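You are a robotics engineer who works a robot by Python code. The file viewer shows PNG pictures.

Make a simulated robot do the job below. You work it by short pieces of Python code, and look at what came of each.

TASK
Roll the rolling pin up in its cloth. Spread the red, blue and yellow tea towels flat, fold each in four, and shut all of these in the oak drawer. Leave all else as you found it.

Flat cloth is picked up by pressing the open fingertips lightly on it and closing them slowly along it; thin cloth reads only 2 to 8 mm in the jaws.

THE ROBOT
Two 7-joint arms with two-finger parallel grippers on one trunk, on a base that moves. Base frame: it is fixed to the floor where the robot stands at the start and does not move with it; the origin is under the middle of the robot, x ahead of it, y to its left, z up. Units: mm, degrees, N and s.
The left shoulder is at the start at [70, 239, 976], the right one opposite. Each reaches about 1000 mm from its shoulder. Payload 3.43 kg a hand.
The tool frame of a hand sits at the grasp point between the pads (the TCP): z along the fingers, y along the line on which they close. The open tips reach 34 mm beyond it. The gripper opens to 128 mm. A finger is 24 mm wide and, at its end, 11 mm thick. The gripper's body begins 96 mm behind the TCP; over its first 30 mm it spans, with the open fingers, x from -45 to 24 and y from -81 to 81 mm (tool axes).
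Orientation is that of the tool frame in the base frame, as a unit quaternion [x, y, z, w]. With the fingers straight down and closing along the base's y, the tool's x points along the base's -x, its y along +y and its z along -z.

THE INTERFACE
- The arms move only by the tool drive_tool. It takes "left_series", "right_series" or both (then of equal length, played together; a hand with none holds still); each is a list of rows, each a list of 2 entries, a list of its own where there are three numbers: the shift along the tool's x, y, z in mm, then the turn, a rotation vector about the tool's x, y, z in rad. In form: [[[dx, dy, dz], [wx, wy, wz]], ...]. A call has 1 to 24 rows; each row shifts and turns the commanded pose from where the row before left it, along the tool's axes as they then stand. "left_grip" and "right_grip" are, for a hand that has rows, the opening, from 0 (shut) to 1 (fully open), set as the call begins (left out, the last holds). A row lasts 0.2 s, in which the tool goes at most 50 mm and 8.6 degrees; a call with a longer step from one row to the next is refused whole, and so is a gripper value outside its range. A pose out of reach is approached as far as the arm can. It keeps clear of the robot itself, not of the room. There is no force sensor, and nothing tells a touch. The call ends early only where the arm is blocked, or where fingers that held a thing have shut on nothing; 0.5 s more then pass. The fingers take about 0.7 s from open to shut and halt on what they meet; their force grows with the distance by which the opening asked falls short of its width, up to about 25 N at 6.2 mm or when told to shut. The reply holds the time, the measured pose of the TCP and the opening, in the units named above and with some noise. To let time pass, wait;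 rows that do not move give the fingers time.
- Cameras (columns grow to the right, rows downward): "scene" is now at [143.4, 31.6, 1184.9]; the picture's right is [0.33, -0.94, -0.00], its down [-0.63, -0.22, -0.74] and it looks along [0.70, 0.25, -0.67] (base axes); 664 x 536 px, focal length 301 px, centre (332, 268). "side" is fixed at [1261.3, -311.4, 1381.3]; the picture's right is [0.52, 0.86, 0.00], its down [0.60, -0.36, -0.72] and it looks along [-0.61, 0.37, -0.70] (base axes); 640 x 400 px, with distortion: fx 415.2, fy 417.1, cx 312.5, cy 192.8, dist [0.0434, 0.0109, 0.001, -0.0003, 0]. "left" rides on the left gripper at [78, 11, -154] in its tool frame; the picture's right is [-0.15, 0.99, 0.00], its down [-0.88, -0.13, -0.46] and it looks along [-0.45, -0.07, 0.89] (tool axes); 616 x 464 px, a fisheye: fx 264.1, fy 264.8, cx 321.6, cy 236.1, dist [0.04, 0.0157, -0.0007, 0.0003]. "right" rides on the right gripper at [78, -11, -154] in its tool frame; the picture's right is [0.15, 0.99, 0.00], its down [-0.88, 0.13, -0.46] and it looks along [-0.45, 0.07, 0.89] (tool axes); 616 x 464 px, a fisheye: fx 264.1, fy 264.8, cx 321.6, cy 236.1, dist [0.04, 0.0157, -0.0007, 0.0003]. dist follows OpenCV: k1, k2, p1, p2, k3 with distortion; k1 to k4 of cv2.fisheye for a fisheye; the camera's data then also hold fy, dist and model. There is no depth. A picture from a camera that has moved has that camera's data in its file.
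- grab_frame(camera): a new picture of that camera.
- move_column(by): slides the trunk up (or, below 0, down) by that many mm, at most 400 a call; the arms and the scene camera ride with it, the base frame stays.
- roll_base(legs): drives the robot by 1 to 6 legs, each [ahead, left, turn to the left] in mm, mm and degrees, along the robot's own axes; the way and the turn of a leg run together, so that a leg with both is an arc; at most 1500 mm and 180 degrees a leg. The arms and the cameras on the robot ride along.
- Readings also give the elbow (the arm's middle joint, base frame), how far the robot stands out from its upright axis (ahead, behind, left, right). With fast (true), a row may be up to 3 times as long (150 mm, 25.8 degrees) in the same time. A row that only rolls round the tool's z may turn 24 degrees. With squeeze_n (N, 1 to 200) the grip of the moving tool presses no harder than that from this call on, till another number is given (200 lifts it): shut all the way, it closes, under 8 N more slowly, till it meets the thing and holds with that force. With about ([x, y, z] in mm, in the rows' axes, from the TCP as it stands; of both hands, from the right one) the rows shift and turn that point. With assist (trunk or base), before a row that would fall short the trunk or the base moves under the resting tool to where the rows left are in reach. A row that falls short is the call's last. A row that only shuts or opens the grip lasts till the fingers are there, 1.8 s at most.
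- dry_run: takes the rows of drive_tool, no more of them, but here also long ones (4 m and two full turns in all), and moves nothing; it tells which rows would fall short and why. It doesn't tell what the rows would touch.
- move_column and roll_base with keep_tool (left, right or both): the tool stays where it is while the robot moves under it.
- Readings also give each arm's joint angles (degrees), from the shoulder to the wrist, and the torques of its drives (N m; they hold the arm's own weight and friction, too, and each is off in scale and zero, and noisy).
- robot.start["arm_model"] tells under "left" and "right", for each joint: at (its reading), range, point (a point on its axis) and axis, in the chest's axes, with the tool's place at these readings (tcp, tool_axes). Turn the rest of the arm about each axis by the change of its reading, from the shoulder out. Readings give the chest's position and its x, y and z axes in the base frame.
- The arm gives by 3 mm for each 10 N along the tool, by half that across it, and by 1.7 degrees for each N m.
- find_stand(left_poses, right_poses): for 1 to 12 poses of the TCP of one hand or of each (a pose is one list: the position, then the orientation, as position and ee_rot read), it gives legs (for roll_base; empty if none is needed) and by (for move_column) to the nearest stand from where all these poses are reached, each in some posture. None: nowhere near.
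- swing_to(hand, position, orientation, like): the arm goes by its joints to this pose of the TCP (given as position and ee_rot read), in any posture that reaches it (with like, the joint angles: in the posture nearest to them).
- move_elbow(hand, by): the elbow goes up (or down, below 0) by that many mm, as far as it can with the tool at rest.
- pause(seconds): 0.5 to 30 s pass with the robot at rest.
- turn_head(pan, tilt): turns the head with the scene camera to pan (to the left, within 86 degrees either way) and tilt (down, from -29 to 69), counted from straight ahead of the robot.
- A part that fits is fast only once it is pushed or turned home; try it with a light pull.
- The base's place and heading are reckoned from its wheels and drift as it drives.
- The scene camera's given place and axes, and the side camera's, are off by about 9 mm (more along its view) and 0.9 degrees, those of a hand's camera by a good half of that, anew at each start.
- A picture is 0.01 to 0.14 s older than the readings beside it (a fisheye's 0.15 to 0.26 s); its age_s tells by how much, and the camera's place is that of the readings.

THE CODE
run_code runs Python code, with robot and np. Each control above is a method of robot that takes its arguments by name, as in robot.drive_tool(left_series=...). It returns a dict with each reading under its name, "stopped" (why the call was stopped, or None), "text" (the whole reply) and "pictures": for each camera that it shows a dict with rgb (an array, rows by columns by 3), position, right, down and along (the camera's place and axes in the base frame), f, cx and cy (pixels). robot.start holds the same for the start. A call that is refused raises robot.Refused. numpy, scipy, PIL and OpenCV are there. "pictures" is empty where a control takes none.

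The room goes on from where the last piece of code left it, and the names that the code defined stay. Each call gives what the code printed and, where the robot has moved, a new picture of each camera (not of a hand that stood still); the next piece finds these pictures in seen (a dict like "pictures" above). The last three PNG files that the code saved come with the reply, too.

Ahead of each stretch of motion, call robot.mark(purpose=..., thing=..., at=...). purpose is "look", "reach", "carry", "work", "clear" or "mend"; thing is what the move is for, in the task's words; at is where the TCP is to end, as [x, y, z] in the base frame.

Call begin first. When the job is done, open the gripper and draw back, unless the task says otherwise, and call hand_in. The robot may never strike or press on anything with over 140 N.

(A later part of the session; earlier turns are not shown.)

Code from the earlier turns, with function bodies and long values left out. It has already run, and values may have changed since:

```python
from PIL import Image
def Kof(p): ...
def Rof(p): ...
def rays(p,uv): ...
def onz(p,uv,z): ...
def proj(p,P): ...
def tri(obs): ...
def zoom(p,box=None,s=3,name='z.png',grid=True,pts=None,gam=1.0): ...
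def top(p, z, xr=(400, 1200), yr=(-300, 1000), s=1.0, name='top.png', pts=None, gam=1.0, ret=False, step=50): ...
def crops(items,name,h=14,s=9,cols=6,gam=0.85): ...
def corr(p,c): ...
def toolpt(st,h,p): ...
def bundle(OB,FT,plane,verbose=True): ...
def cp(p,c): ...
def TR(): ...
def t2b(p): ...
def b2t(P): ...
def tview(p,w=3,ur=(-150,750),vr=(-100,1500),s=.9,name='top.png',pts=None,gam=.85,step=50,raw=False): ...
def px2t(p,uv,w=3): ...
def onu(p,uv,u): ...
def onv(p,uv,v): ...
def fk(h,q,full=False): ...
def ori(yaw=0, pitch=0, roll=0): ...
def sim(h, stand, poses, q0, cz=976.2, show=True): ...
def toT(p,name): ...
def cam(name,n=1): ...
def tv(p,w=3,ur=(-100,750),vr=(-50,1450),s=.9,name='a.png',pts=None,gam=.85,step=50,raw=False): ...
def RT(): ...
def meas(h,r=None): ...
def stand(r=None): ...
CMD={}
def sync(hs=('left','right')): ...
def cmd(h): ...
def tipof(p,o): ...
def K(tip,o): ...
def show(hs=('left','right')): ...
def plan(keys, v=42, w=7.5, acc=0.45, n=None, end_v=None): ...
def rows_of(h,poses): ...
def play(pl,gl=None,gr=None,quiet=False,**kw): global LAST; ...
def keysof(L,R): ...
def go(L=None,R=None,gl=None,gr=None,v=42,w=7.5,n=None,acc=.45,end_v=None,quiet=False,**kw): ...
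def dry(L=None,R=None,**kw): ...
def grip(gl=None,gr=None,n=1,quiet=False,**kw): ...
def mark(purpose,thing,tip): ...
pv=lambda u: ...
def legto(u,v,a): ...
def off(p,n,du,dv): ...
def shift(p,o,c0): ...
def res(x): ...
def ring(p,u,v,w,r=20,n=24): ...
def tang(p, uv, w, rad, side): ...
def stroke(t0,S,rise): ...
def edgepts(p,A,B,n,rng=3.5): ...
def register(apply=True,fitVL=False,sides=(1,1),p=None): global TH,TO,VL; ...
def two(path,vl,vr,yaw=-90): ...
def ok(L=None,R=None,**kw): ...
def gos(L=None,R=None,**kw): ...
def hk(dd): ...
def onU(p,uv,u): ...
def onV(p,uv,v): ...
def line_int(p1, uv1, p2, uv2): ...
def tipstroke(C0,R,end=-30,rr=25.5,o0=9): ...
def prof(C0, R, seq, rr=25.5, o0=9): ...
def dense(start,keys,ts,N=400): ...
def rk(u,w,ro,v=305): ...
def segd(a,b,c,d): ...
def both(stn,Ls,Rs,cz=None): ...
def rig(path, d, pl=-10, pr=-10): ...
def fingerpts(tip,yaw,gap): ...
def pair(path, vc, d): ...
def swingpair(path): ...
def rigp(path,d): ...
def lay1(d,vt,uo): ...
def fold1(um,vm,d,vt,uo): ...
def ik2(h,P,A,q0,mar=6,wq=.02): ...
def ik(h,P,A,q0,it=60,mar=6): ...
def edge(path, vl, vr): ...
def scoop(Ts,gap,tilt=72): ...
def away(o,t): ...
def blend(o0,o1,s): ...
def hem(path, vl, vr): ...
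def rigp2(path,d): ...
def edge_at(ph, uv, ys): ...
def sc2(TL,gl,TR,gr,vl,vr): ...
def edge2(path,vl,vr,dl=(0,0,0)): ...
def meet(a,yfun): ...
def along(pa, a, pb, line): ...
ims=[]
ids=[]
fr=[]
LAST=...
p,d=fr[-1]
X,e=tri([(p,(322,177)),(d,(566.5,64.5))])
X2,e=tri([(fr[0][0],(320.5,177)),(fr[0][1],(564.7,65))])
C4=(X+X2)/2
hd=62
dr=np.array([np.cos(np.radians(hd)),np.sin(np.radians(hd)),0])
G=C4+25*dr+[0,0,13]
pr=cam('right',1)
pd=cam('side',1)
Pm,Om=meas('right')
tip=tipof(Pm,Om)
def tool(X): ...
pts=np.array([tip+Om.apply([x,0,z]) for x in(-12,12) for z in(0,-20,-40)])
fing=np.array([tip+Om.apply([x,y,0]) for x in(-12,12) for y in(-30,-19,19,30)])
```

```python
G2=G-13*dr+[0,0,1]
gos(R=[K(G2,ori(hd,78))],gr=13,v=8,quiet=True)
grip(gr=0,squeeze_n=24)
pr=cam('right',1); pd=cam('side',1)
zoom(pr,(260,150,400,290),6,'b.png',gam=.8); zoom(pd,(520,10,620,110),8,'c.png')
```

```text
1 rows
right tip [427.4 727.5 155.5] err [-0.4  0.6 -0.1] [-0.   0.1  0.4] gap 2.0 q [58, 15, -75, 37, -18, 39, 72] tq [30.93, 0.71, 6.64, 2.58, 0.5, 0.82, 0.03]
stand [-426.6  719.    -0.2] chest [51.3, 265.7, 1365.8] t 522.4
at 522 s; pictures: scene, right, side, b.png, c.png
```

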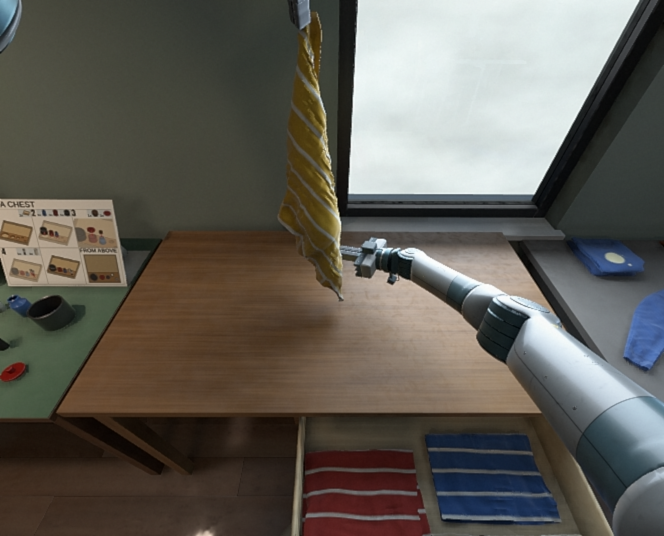

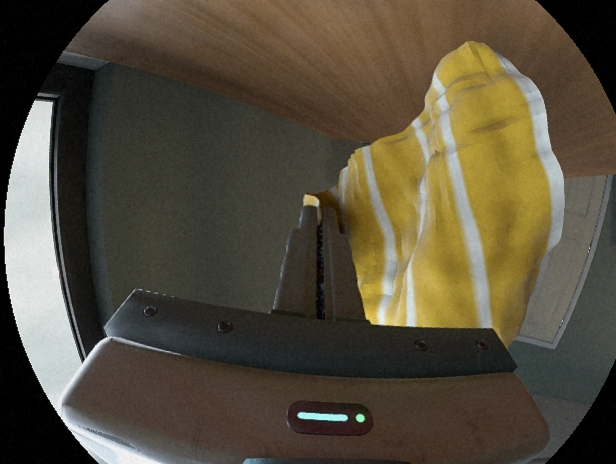

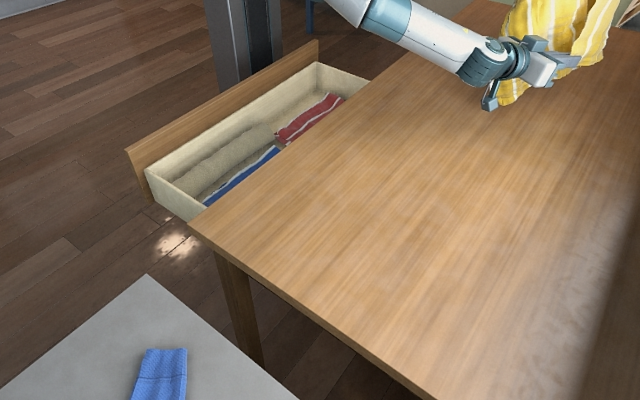

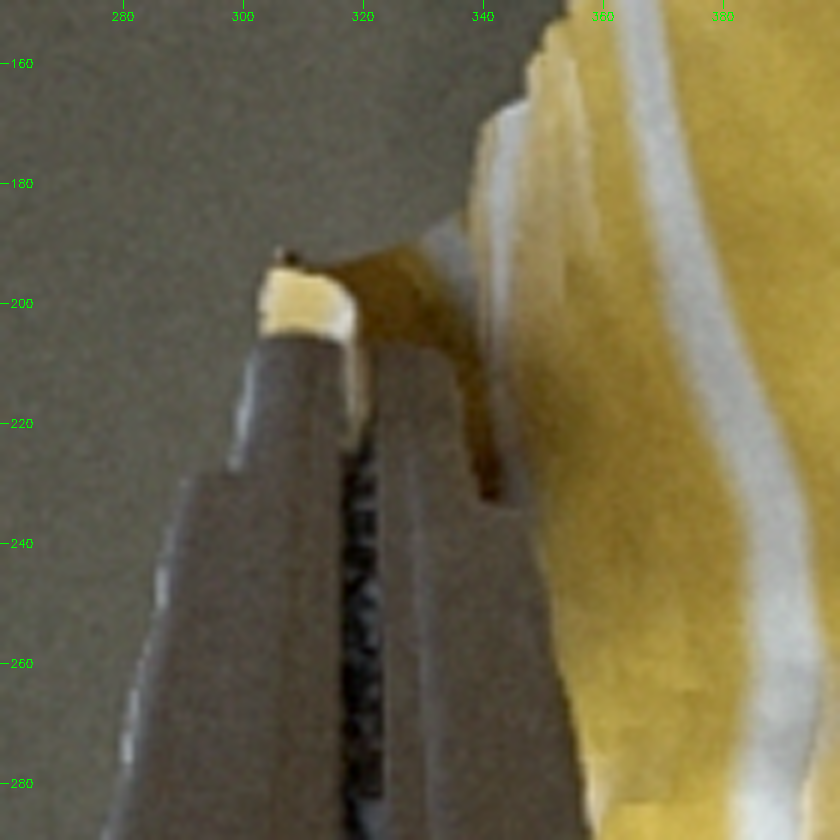

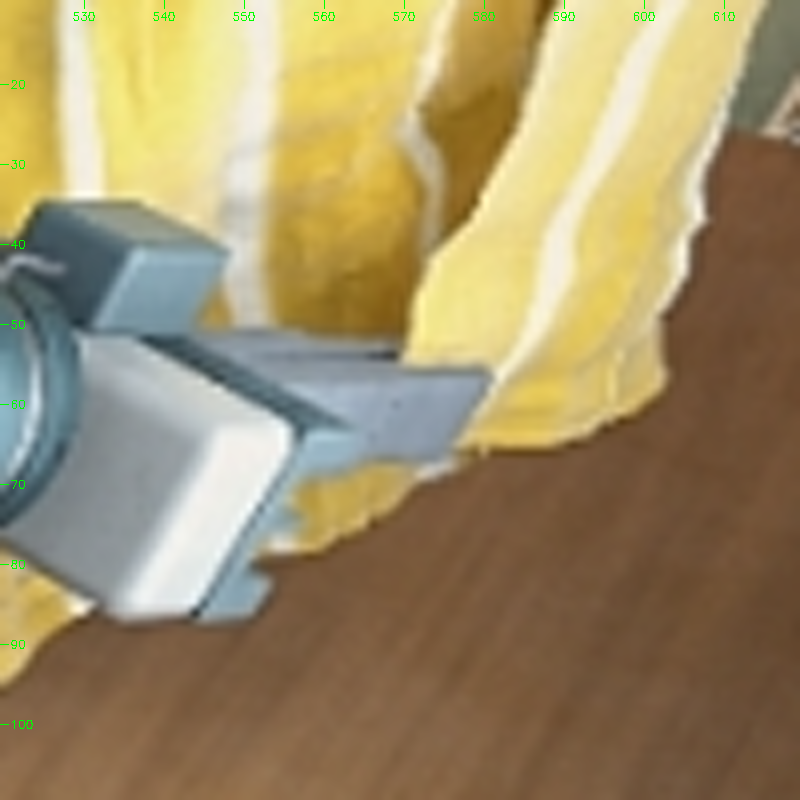

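```python
def dsim(Ls,Rs,cz=None,stn=None,q0=None,start=None,step=2,**kw):
    cz=cz or LAST['chest position'][2]; stn=stand() if stn is None else stn
    global CMD
    save=dict(CMD)
    if start is not None:
        for h in start: CMD[h]=(t2b(start[h][0]),RT()*start[h][1])
    pl=plan(keysof(Ls,Rs),**kw); CMD.update(save)
    q0=q0 or {h:LAST[h+'_joint angles'] for h in pl}
    out={h:sim(h,stn,pl[h],q0[h],cz,False) for h in pl}
    n=len(pl['left'])
    for i in sorted(set(list(range(0,n,step))+[n-1])):
        a,b=out['left'][i],out['right'][i]
        TL,_,p1,_=fk('left',a[0],True); TRr,_,p2,_=fk('right',b[0],True)
        dm=min(segd(p,q,r,s_) for p,q in((p1[3],p1[5]),(p1[5],TL)) for r,s_ in((p2[3],p2[5]),(p2[5],TRr)))
        tl,tr=tipof(*pl['left'][i]),tipof(*pl['right'][i])
        print(i,tl.round(0),a[0].round(0),round(a[1]),'|',tr.round(0),b[0].round(0),round(b[1]),'sep',round(np.linalg.norm(tl-tr)),'d',round(dm))
    return {h:out[h][-1][0] for h in out},{h:pl[h][-1] for h in pl}
Ls=[K((335,810,690),away(ori(-35),30)),K((295,880,640),away(ori(-15),20)),K((230,950,575),away(ori(5),8)),K((140,985,535),ori(20))]
Rs=[K((385,640,210),ori(50,76)),K((300,550,310),ori(48,62)),K((225,480,440),ori(68,30)),K((140,453,535),ori(90,0))]
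q1,s1=dsim(Ls,Rs,v=36,w=7)
```

```text
0 [348. 767. 709.] [117.  12. -77.  67.  77. -96.   5.] 0 | [423. 714. 162.] [ 57.  18. -75.  43. -18.  35.  73.] 0 sep 555 d 571
2 [340. 797. 697.] [116.  15. -76.  67.  80. -99.  12.] 0 | [397. 661. 194.] [ 56.  31. -78.  68. -17.  16.  79.] 0 sep 524 d 550
4 [327. 829. 679.] [ 115.   18.  -76.   68.   82. -102.   20.] 0 | [363. 614. 233.] [ 65.  42. -90.  85. -14.   4.  86.] 0 sep 496 d 525
6 [310. 859. 657.] [ 113.   22.  -75.   72.   85. -105.   28.] 0 | [325. 575. 276.] [  83.   49. -109.   97.   -8.   -2.   91.] 0 sep 476 d 504
8 [289. 888. 633.] [ 111.   26.  -75.   75.   88. -107.   37.] 0 | [291. 542. 323.] [ 107.   50. -133.  105.   -2.    0.   96.] 0 sep 465 d 492
10 [267. 917. 608.] [ 110.   29.  -75.   79.   91. -109.   45.] 0 | [264. 511. 372.] [ 122.   48. -141.  104.  -38.   19.  135.] 0 sep 469 d 492
12 [243. 941. 584.] [ 109.   34.  -77.   83.   96. -109.   53.] 0 | [238. 487. 420.] [ 130.   46. -141.  100.  -40.   39.  136.] 0 sep 483 d 501
14 [215. 959. 566.] [ 110.   37.  -80.   87.  100. -109.   61.] 0 | [209. 474. 461.] [ 136.   42. -141.   97.  -41.   54.  135.] 0 sep 496 d 510
16 [183. 974. 550.] [ 110.   41.  -81.   93.  104. -109.   69.] 0 | [179. 463. 497.] [ 141.   38. -141.   97.  -43.   65.  132.] 0 sep 513 d 521
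18 [149. 983. 537.] [ 110.   44.  -82.   98.  108. -109.   77.] 0 | [148. 455. 528.] [ 146.   34. -141.   98.  -45.   74.  129.] 0 sep 529 d 530
19 [140. 985. 535.] [ 110.   45.  -82.   99.  109. -109.   79.] 0 | [140. 453. 535.] [ 147.   33. -141.   99.  -46.   76.  129.] 0 sep 532 d 532
at 522 s; pictures: none, as the robot has not moved
```

```python
Ls=[K((340,795,695),away(ori(-40),33)),K((310,855,650),away(ori(-22),26)),K((250,930,570),away(ori(0),18)),K((130,987,465),away(ori(20),6))]
Rs=[K((375,645,190),ori(47,77)),K((285,560,245),ori(30,73)),K((215,495,360),ori(48,45)),K((130,451,465),ori(90,0,-6))]
q1,s1=dsim(Ls,Rs,v=36,w=7)
print(robot.dry_run(**{h+'_series':rows_of(h,plan(keysof(Ls,Rs),v=44,w=8.4)[h]) for h in('left','right')})['text'])
print([ (j['range']) for j in robot.start['arm_model']['left']['joints']] if 'joints' in robot.start['arm_model']['left'] else robot.start['arm_model']['left'])
```

```text
0 [349. 764. 710.] [117.  12. -78.  67.  77. -95.   5.] 0 | [421. 714. 160.] [ 56.  18. -74.  44. -18.  33.  72.] 0 sep 557 d 573
2 [343. 787. 700.] [116.  14. -77.  67.  79. -98.  10.] 0 | [388. 661. 182.] [ 53.  32. -75.  71. -17.  11.  76.] 0 sep 535 d 560
4 [332. 814. 683.] [ 115.   17.  -76.   70.   80. -100.   17.] 0 | [344. 614. 206.] [ 51.  42. -77.  91. -14.  -8.  78.] 0 sep 517 d 544
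6 [316. 845. 659.] [ 113.   22.  -75.   75.   83. -102.   27.] 0 | [296. 572. 234.] [ 50.  50. -78. 108. -12. -25.  78.] 0 sep 505 d 532
8 [295. 879. 628.] [ 111.   27.  -75.   81.   85. -104.   38.] 0 | [262. 538. 275.] [ 68.  59. -92. 117.  11. -27.  67.] 0 sep 492 d 517
10 [270. 911. 594.] [ 108.   32.  -75.   87.   87. -105.   48.] 0 | [234. 509. 327.] [ 100.   62. -117.  119.   53.  -23.   38.] 0 sep 484 d 506
12 [244. 935. 563.] [ 106.   37.  -74.   93.   90. -105.   57.] 0 | [210. 492. 368.] [ 110.   62. -117.  117.   91.  -35.    4.] 0 sep 485 d 504
14 [218. 953. 537.] [ 104.   40.  -74.   98.   92. -105.   64.] 0 | [187. 480. 398.] [ 116.   60. -115.  116.  100.  -49.   -9.] 0 sep 493 d 509
16 [191. 969. 511.] [ 102.   44.  -75.  103.   94. -106.   70.] 0 | [166. 469. 426.] [ 121.   57. -115.  114.  106.  -62.  -18.] 0 sep 508 d 518
18 [164. 981. 489.] [ 101.   47.  -75.  107.   96. -105.   76.] 0 | [148. 459. 448.] [ 125.   53. -115.  112.  109.  -72.  -25.] 0 sep 523 d 529
20 [137. 986. 469.] [  99.   49.  -75.  111.   98. -105.   82.] 0 | [133. 452. 463.] [ 127.   48. -115.  112.  109.  -80.  -31.] 0 sep 534 d 535
21 [130. 987. 465.] [  99.   50.  -75.  112.   99. -105.   84.] 0 | [130. 451. 465.] [ 128.   47. -115.  112.  109.  -82.  -32.] 0 sep 536 d 536
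every row is in reach
{'at': [129.62, 34.99, -115.35, 73.93, 120.4, -98.19, 33.99], 'range': [[-66.0, 170.0], [-23.0, 147.0], [-147.0, 147.0], [2.0, 144.0], [-164.0, 164.0], [-115.0, 115.0], [-172.0, 172.0]], 'point': [[65.5, 162.8, 0.7], [65.5, 239.0, 0.8], [146.3, 312.6, 68.3], [356.8, 460.3, 226.1], [458.7, 425.4, 258.6], [646.4, 298.9, 292.6], [646.8, 298.9, 237.6]], 'axis': [[0.0, -1.0, -0.0005], [-0.6412, -0.0004, 0.7673], [-0.6287, -0.5731, -0.5256], [0.3911, 0.3512, -0.8507], [-0.8199, 0.5529, -0.1487], [-0.5585, -0.8295, -0.0044], [-0.0077, -0.0001, 1.0]], 'slides': [False, False, False, False, False, False, False], 'tcp': [648.2, 298.9, 56.6], 'tool_axes': [[-1.0, -0.0005, -0.0077], [-0.0005, 1.0, 0.0001], [0.0077, 0.0001, -1.0]]}
at 524 s; pictures: scene, side
```

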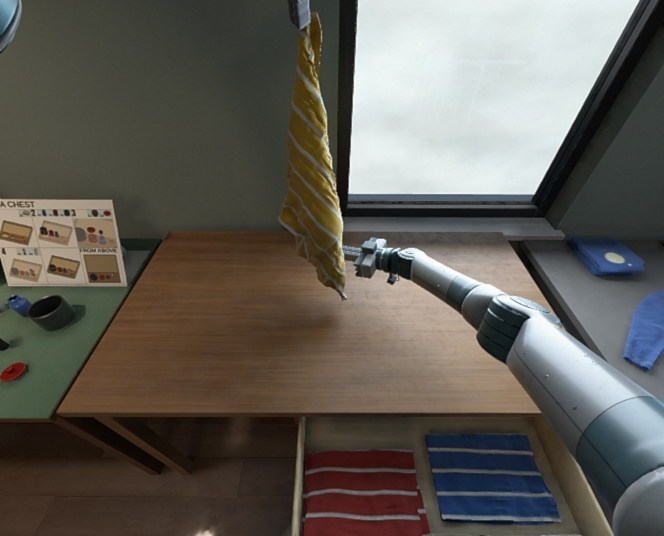

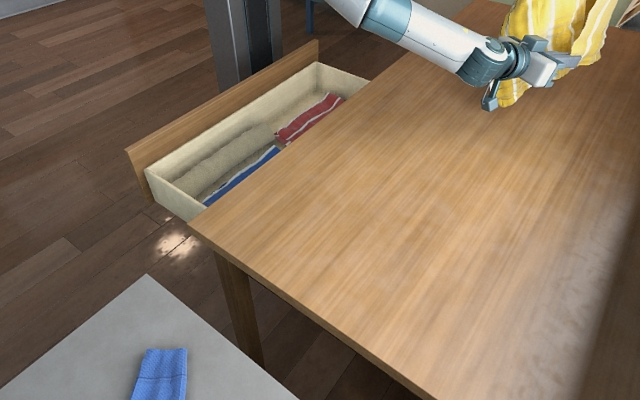

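```python
mark('work','yellow tea towel',(130,451,465))
gos(L=Ls,R=Rs,v=36,w=7,gl=0,gr=0,acc=.35)
LAST=robot.pause(seconds=0.8); sync()
ps=cam('scene',1)
zoom(ps,(80,100,600,420),2,'a.png',gam=.8)
```

```text
22 rows
left tip [130.5 987.6 466.3] err [0.7 0.5 1.3] [0.2 0.3 0.2] gap 2.0 q [103, 50, -80, 113, 100, -103, 84] tq [22.41, -4.05, 9.78, -1.21, -0.13, -0.02, 0.2]
right tip [130.2 450.9 464.9] err [ 0.1  0.1 -0.1] [-0.3 -0.1 -0.1] gap 2.0 q [121, 50, -104, 113, 106, -89, -29] tq [21.56, -4.86, 10.04, -3.14, -0.37, 0.39, -0.05]
stand [-426.6  719.    -0.2] chest [49.8, 265.4, 1364.8] t 529.2
at 530 s; pictures: scene, right, left, side, a.png
```

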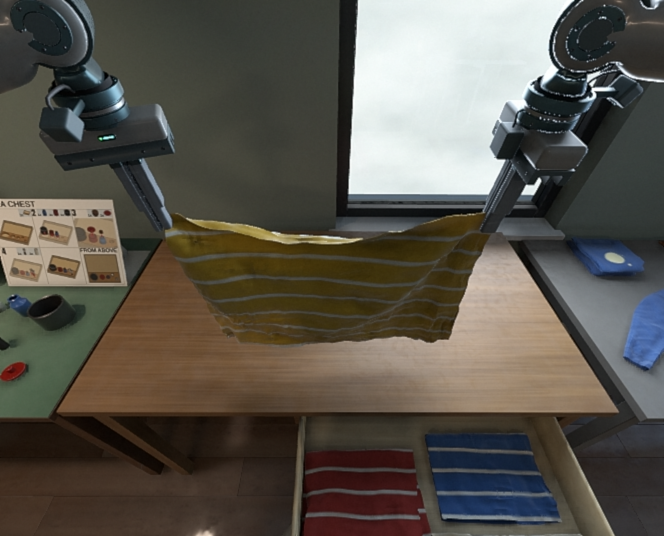

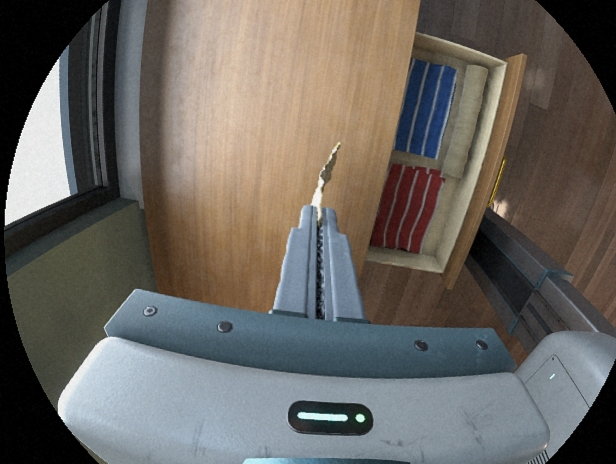

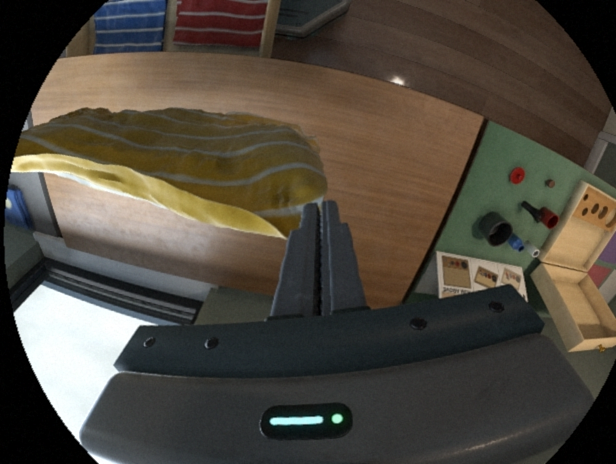

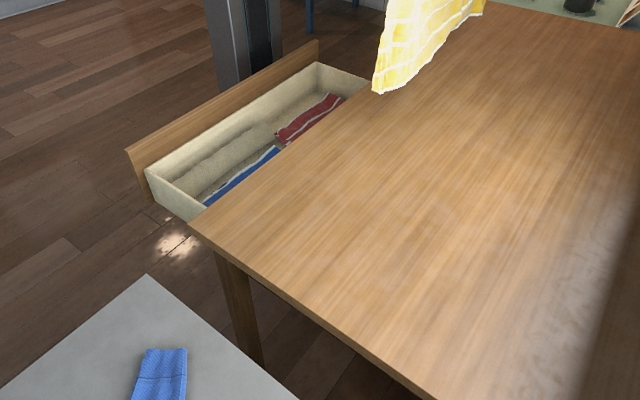

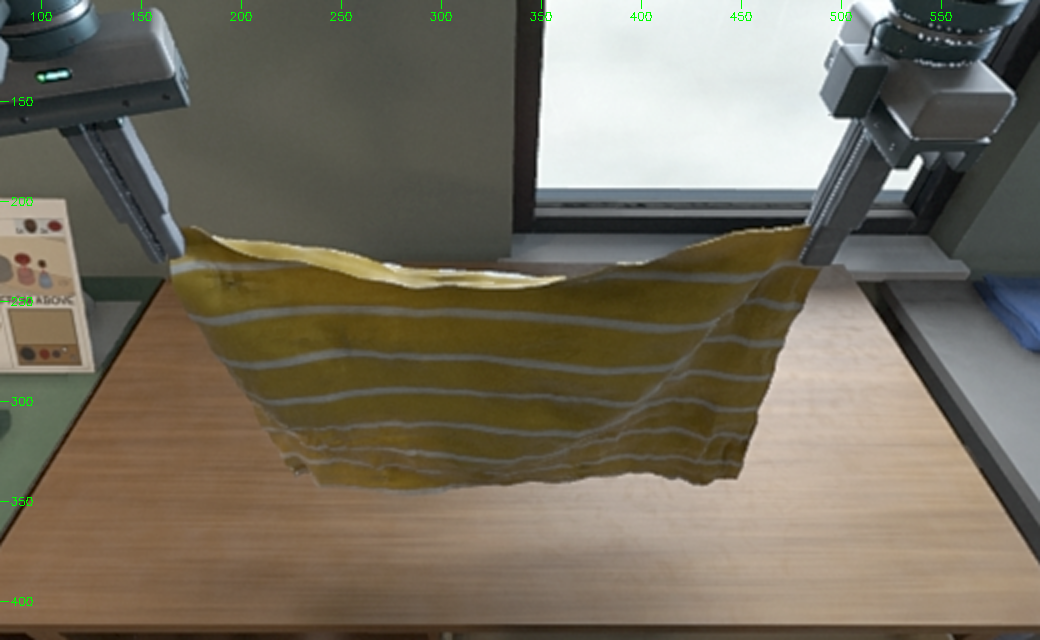

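```python
ps=cam('scene',4); pl=cam('left',3)
zoom(ps,(140,190,220,270),11,'a.png',gam=.7)
zoom(pl,(250,150,360,260),8,'b.png',gam=.7)
zoom(ps,(440,190,520,270),8,'c.png',gam=.7)
print(onU(ps,[(176,213),(166,233),(232,341),(448,339),(300,243),(484,212)],130).round(0))
```

```text
[[130. 958. 490.]
 [130. 989. 450.]
 [130. 955. 110.]
 [130. 419. 121.]
 [130. 763. 429.]
 [130. 464. 494.]]
at 530 s; pictures: a.png, b.png, c.png
```

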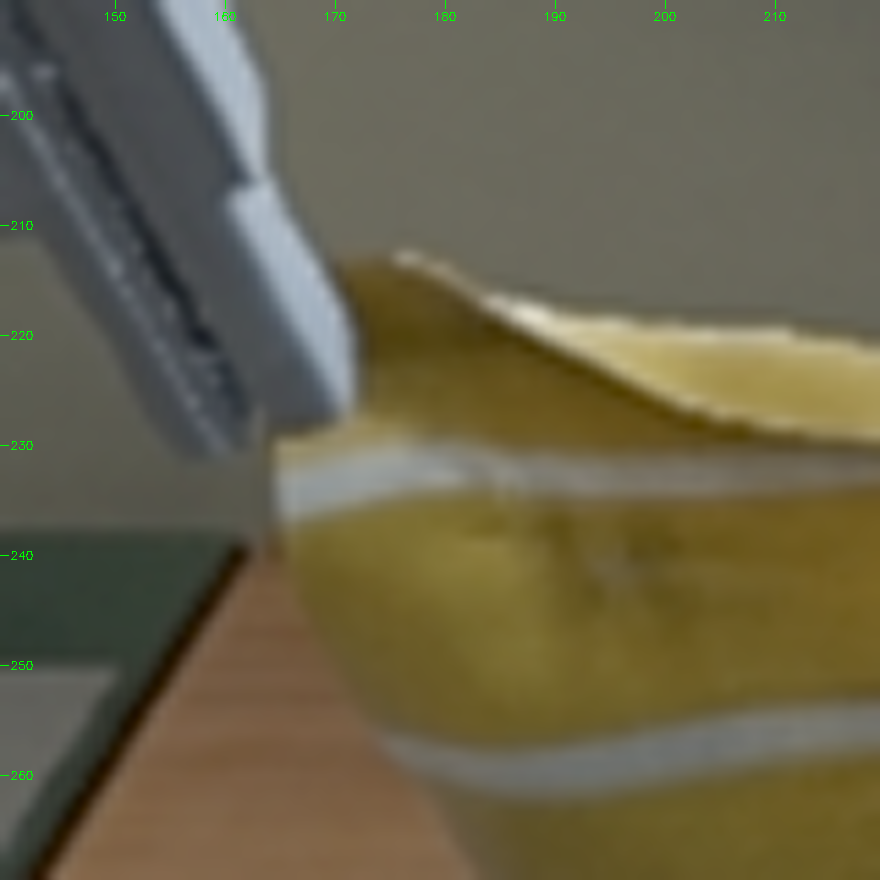

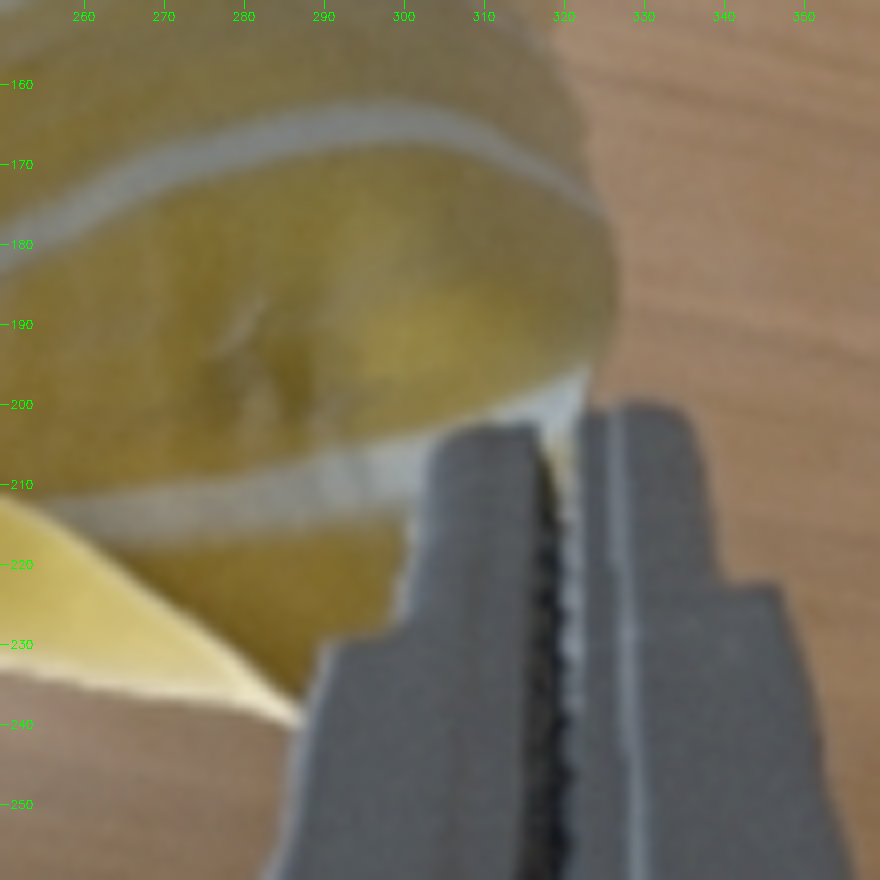

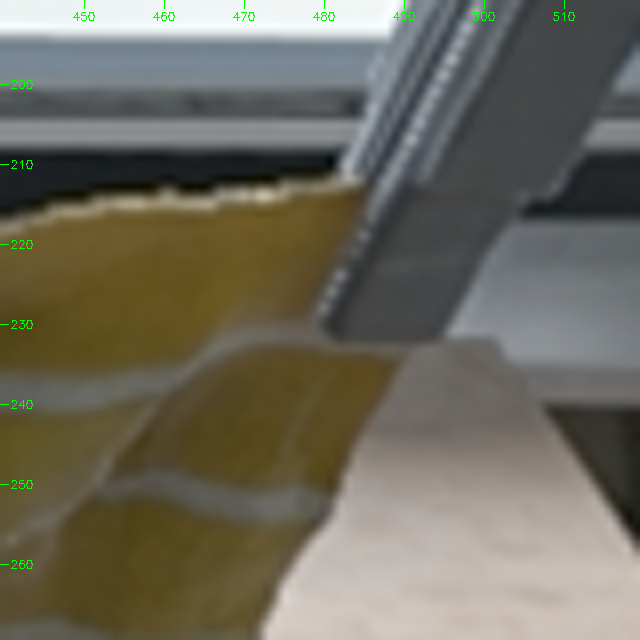

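```python
pd=cam('side',3); ps=cam('scene',3); pr=cam('right',2)
print(tri([(ps,(448,339)),(pd,(372.5,92)),(pr,(340,142))]))
def lay(path,vl=1002,vr=436,yl=10): return dict(L=[K((u,vl,w),away(ori(yl),t)) for u,w,t in path],R=[K((u,vr,w),ori(90,0,-t)) for u,w,t in path])
k1=lay([(300,445,22),(460,412,40),(510,385,46)])
k2=lay([(445,350,46),(350,272,46),(230,165,46),(120,80,46),(56,50,46),(48,20,46)])
q1,s1=dsim(k1['L'],k1['R'],v=34,step=3)
q2,s2_=dsim(k2['L'],k2['R'],v=34,q0=q1,start=s1,step=3)
```

```text
(array([128.9, 419.8, 121.4]), array([1.1, 1.8, 2.1]))
0 [145. 990. 465.] [ 102.   50.  -81.  110.   98. -102.   81.] 0 | [145. 449. 464.] [ 120.   49. -105.  110.  104.  -88.  -31.] 0 sep 541 d 538
3 [ 242. 1000.  454.] [100.  47. -82. 101.  86. -94.  67.] 0 | [242. 438. 453.] [ 116.   46. -105.  101.   95.  -80.  -37.] 0 sep 562 d 559
6 [ 342. 1002.  438.] [ 97.  43. -83.  90.  76. -83.  57.] 0 | [342. 436. 439.] [ 111.   42. -106.   90.   86.  -70.  -41.] 0 sep 566 d 566
9 [ 441. 1002.  418.] [ 92.  38. -84.  79.  65. -69.  54.] 0 | [441. 436. 418.] [ 105.   36. -106.   78.   76.  -58.  -42.] 0 sep 566 d 566
12 [ 510. 1002.  385.] [ 88.  33. -85.  68.  58. -56.  53.] 0 | [510. 436. 385.] [  98.   32. -107.   67.   68.  -46.  -41.] 0 sep 566 d 566
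0 [ 496. 1002.  379.] [ 87.  35. -85.  72.  56. -57.  56.] 0 | [496. 436. 379.] [  99.   34. -107.   72.   65.  -47.  -37.] 0 sep 566 d 566
3 [ 413. 1002.  327.] [ 82.  44. -86.  93.  46. -60.  70.] 0 | [413. 436. 327.] [  96.   42. -108.   92.   50.  -51.  -20.] 0 sep 566 d 566
6 [ 336. 1002.  260.] [ 75.  50. -88. 107.  35. -63.  81.] 0 | [336. 436. 260.] [  90.   48. -109.  106.   36.  -55.   -8.] 0 sep 566 d 566
9 [ 261. 1002.  192.] [ 66.  54. -90. 117.  22. -64.  90.] 0 | [261. 436. 192.] [  81.   52. -110.  116.   22.  -60.    2.] 0 sep 566 d 566
12 [ 184. 1002.  126.] [ 55.  57. -92. 123.   8. -66.  98.] 0 | [184. 436. 126.] [  71.   54. -112.  123.    7.  -65.   10.] 0 sep 566 d 566
15 [  99. 1002.   71.] [ 45.  58. -96. 127.  -7. -70. 106.] 0 | [ 99. 436.  71.] [  60.   55. -115.  127.   -7.  -71.   16.] 0 sep 566 d 566
18 [  48. 1002.   20.] [ 37.  57. -99. 125. -17. -70. 111.] 0 | [ 48. 436.  20.] [  52.   54. -118.  125.  -17.  -73.   22.] 0 sep 566 d 566
at 530 s; pictures: none, as the robot has not moved
```

```python
k1=lay([(300,445,22),(460,408,40),(510,378,46)])
mark('work','yellow tea towel',(510,436,378))
gos(**k1,v=32,gl=0,gr=0,acc=.25)
LAST=robot.pause(seconds=1.2); sync()
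ps=cam('scene',1); pd=cam('side',1)
zoom(ps,(190,130,470,300),4,'a.png',gam=.8)
```

```text
15 rows
left tip [ 510.8 1001.1  379.7] err [ 0.6 -0.9  1.6] [-0.  -0.3  0. ] gap 2.0 q [87, 34, -84, 70, 56, -57, 54] tq [30.7, -0.58, 9.94, 1.94, -0.64, 0.54, 0.12]
right tip [509.9 438.8 377.8] err [-0.   2.5 -0.2] [0.2 0.1 0.5] gap 2.0 q [98, 33, -106, 70, 67, -46, -40] tq [31.22, -0.58, 10.11, -2.52, -0.82, 0.86, 0.05]
stand [-426.6  719.    -0.2] chest [51.8, 266.4, 1365.1] t 533.6
at 535 s; pictures: scene, right, left, side, a.png
```

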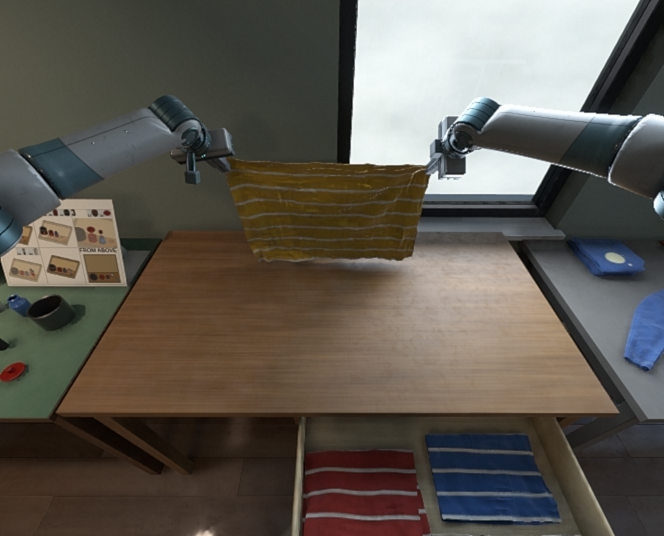

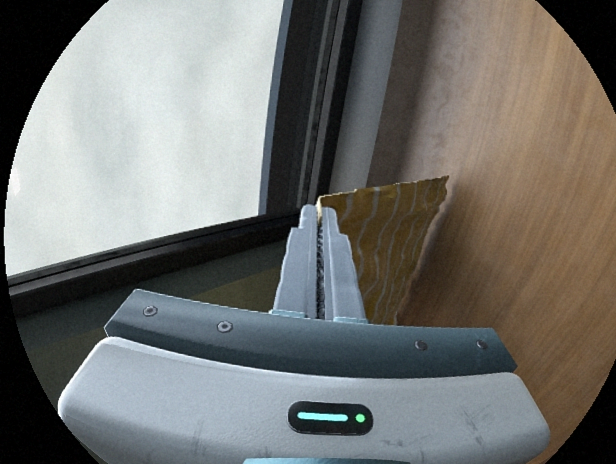

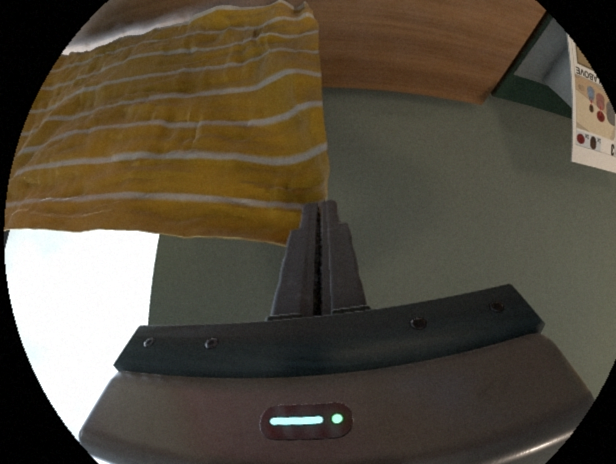

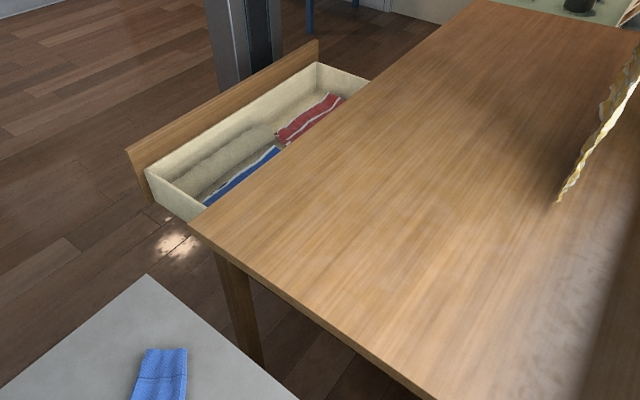

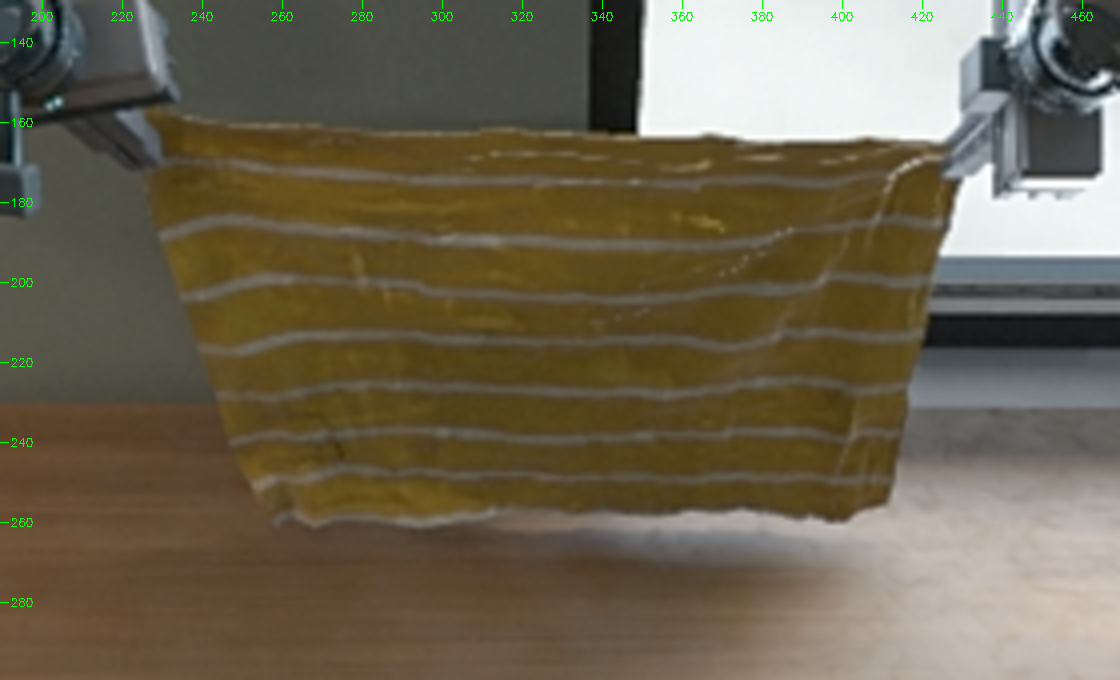

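```python
k2=lay([(445,345,46),(350,268,46),(230,160,46),(125,72,46),(70,38,46),(60,20,46)],vl=1000,vr=440)
mark('work','yellow tea towel',(60,440,20))
gos(**k2,v=34,gl=0,gr=0,acc=.35,end_v=.25)
ps=cam('scene',2); pd=cam('side',2); pl=cam('left',2); pr=cam('right',2)
tv(pd,2,(-40,520),(380,1060),1.6,'a.png')
tv(ps,2,(-40,520),(380,1060),1.6,'b.png')
```

```text
20 rows
left tip [  61.2 1001.3   20.3] err [1.2 1.4 0.3] [ 0.1 -0.  -0.5] gap 2.0 q [38, 57, -98, 124, -16, -69, 110] tq [13.4, 9.02, 6.02, 7.3, -0.54, -0.26, 0.01]
right tip [ 61.4 440.5  19.4] err [ 1.4  0.5 -0.6] [ 0.1  0.  -0.1] gap 2.0 q [54, 53, -118, 124, -16, -73, 22] tq [15.38, 7.53, 6.03, 4.67, -0.87, -0.06, -0.04]
stand [-426.6  719.    -0.2] chest [48.1, 264.9, 1364.9] t 540.2
at 540 s; pictures: scene, right, left, side, a.png, b.png
```

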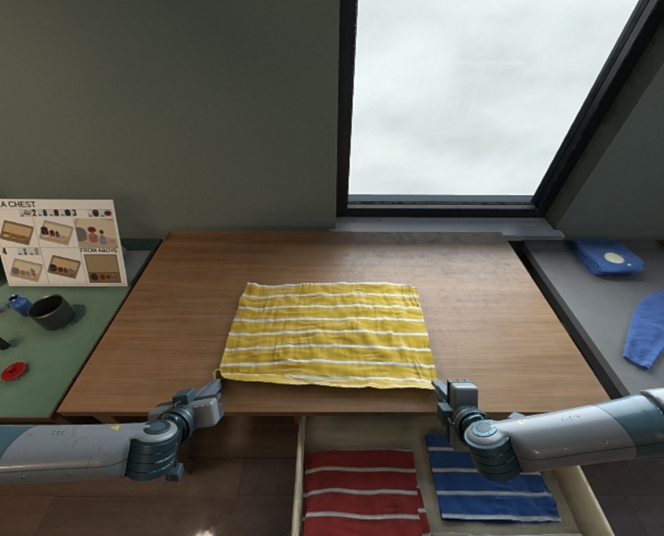

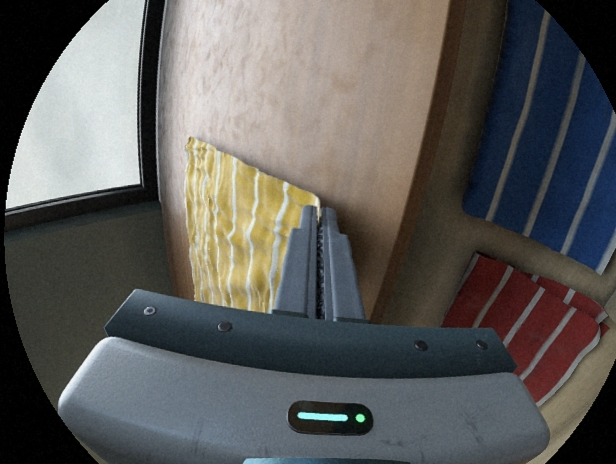

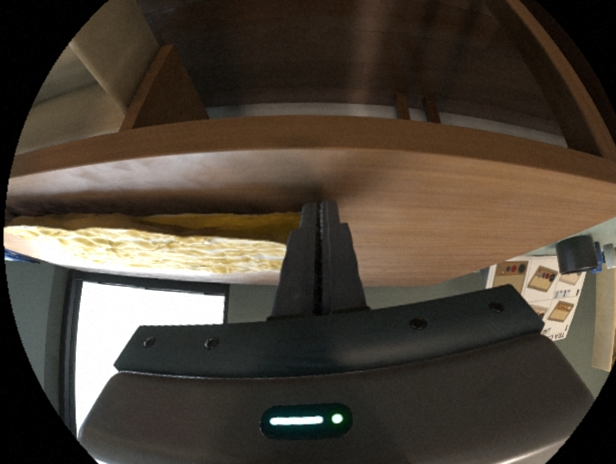

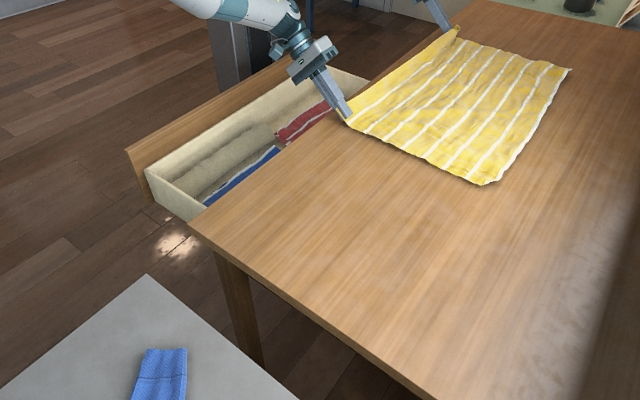

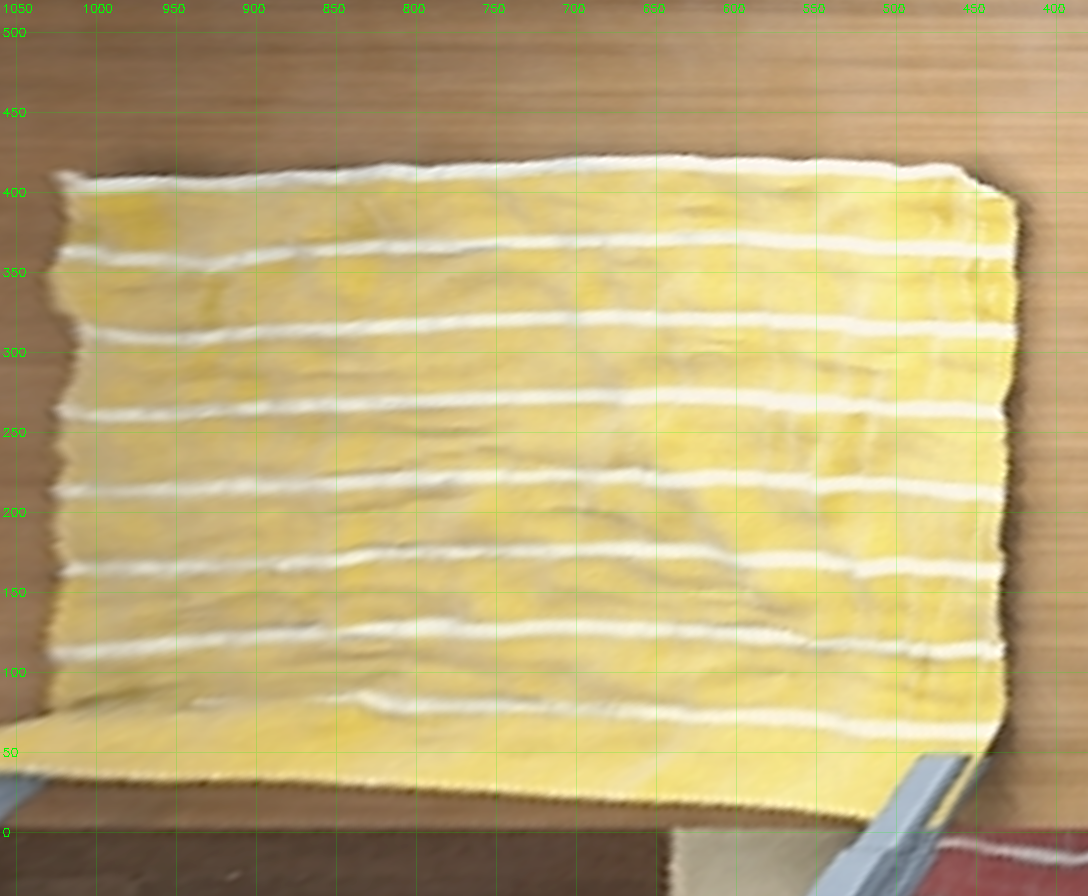

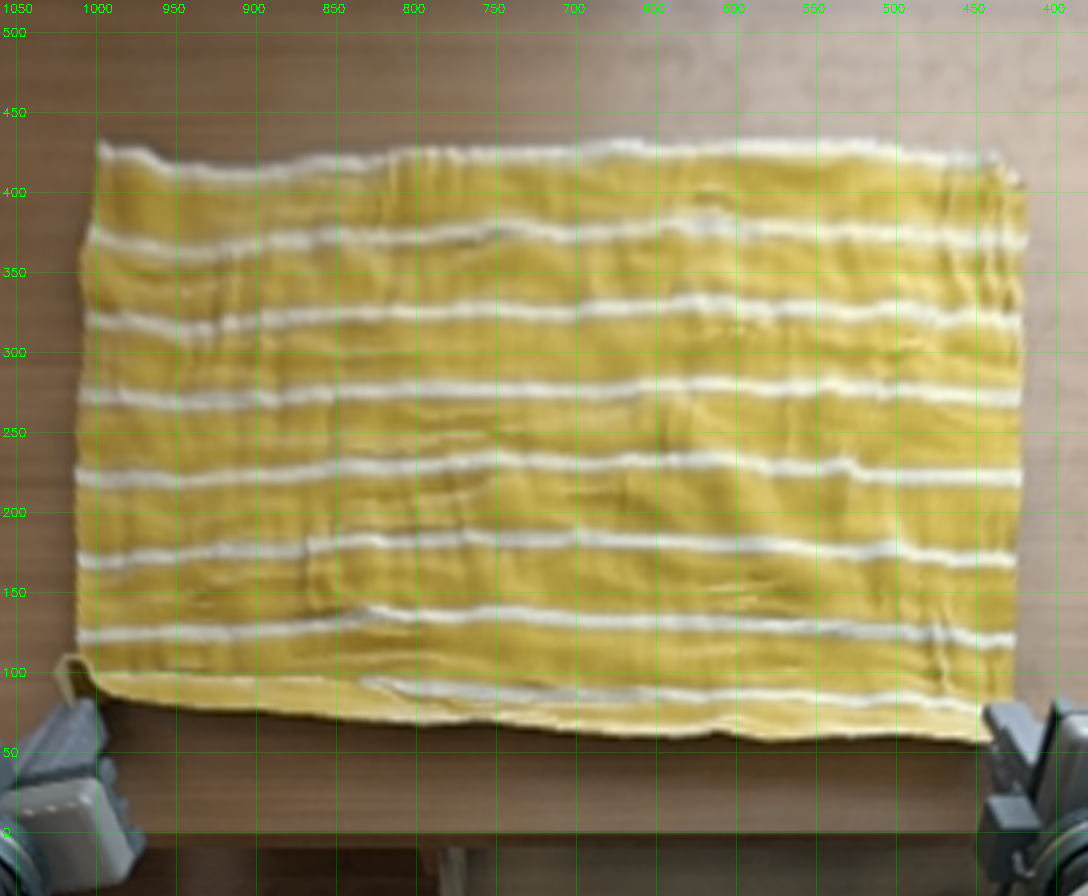

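```python
mark('clear','yellow tea towel',(-10,430,95))
gos(L=[K((54,1002,17),away(ori(10),46))],R=[K((56,439,17),ori(90,0,-46))],v=10,gl=0,gr=0,quiet=True)
grip(gl=16,gr=15,squeeze_n=200,quiet=True)
gos(L=[K((30,1014,26),away(ori(10),46)),K((-5,1025,55),away(ori(10),42)),K((-10,1025,100),away(ori(5),34))],
    R=[K((30,435,28),ori(90,0,-46)),K((-5,430,58),ori(90,0,-42)),K((-10,430,100),ori(85,0,-34))],v=22,acc=.4)
ps=cam('scene',4); pd=cam('side',4); pl=cam('left',2); pr=cam('right',2)
tv(pd,2,(-40,520),(380,1060),1.6,'a.png')
tv(ps,2,(-40,520),(380,1060),1.6,'b.png')
```

```text
8 rows
left tip [  -9.1 1027.2  100.4] err [0.9 2.3 0.3] [ 0.1 -0.1 -0.4] gap 16.0 q [46, 68, -99, 143, 4, -75, 97] tq [12.0, 9.9, 6.07, 7.52, -0.48, -0.18, 0.08]
right tip [ -9.9 431.3  99.6] err [ 0.1  1.5 -0.5] [-0.3 -0.2 -0.2] gap 15.1 q [60, 59, -116, 144, 4, -84, 17] tq [14.13, 6.94, 5.78, 5.37, -0.75, 0.03, 0.02]
stand [-426.6  719.    -0.2] chest [47.7, 264.8, 1365.2] t 543.6
at 544 s; pictures: scene, right, left, side, a.png, b.png
```

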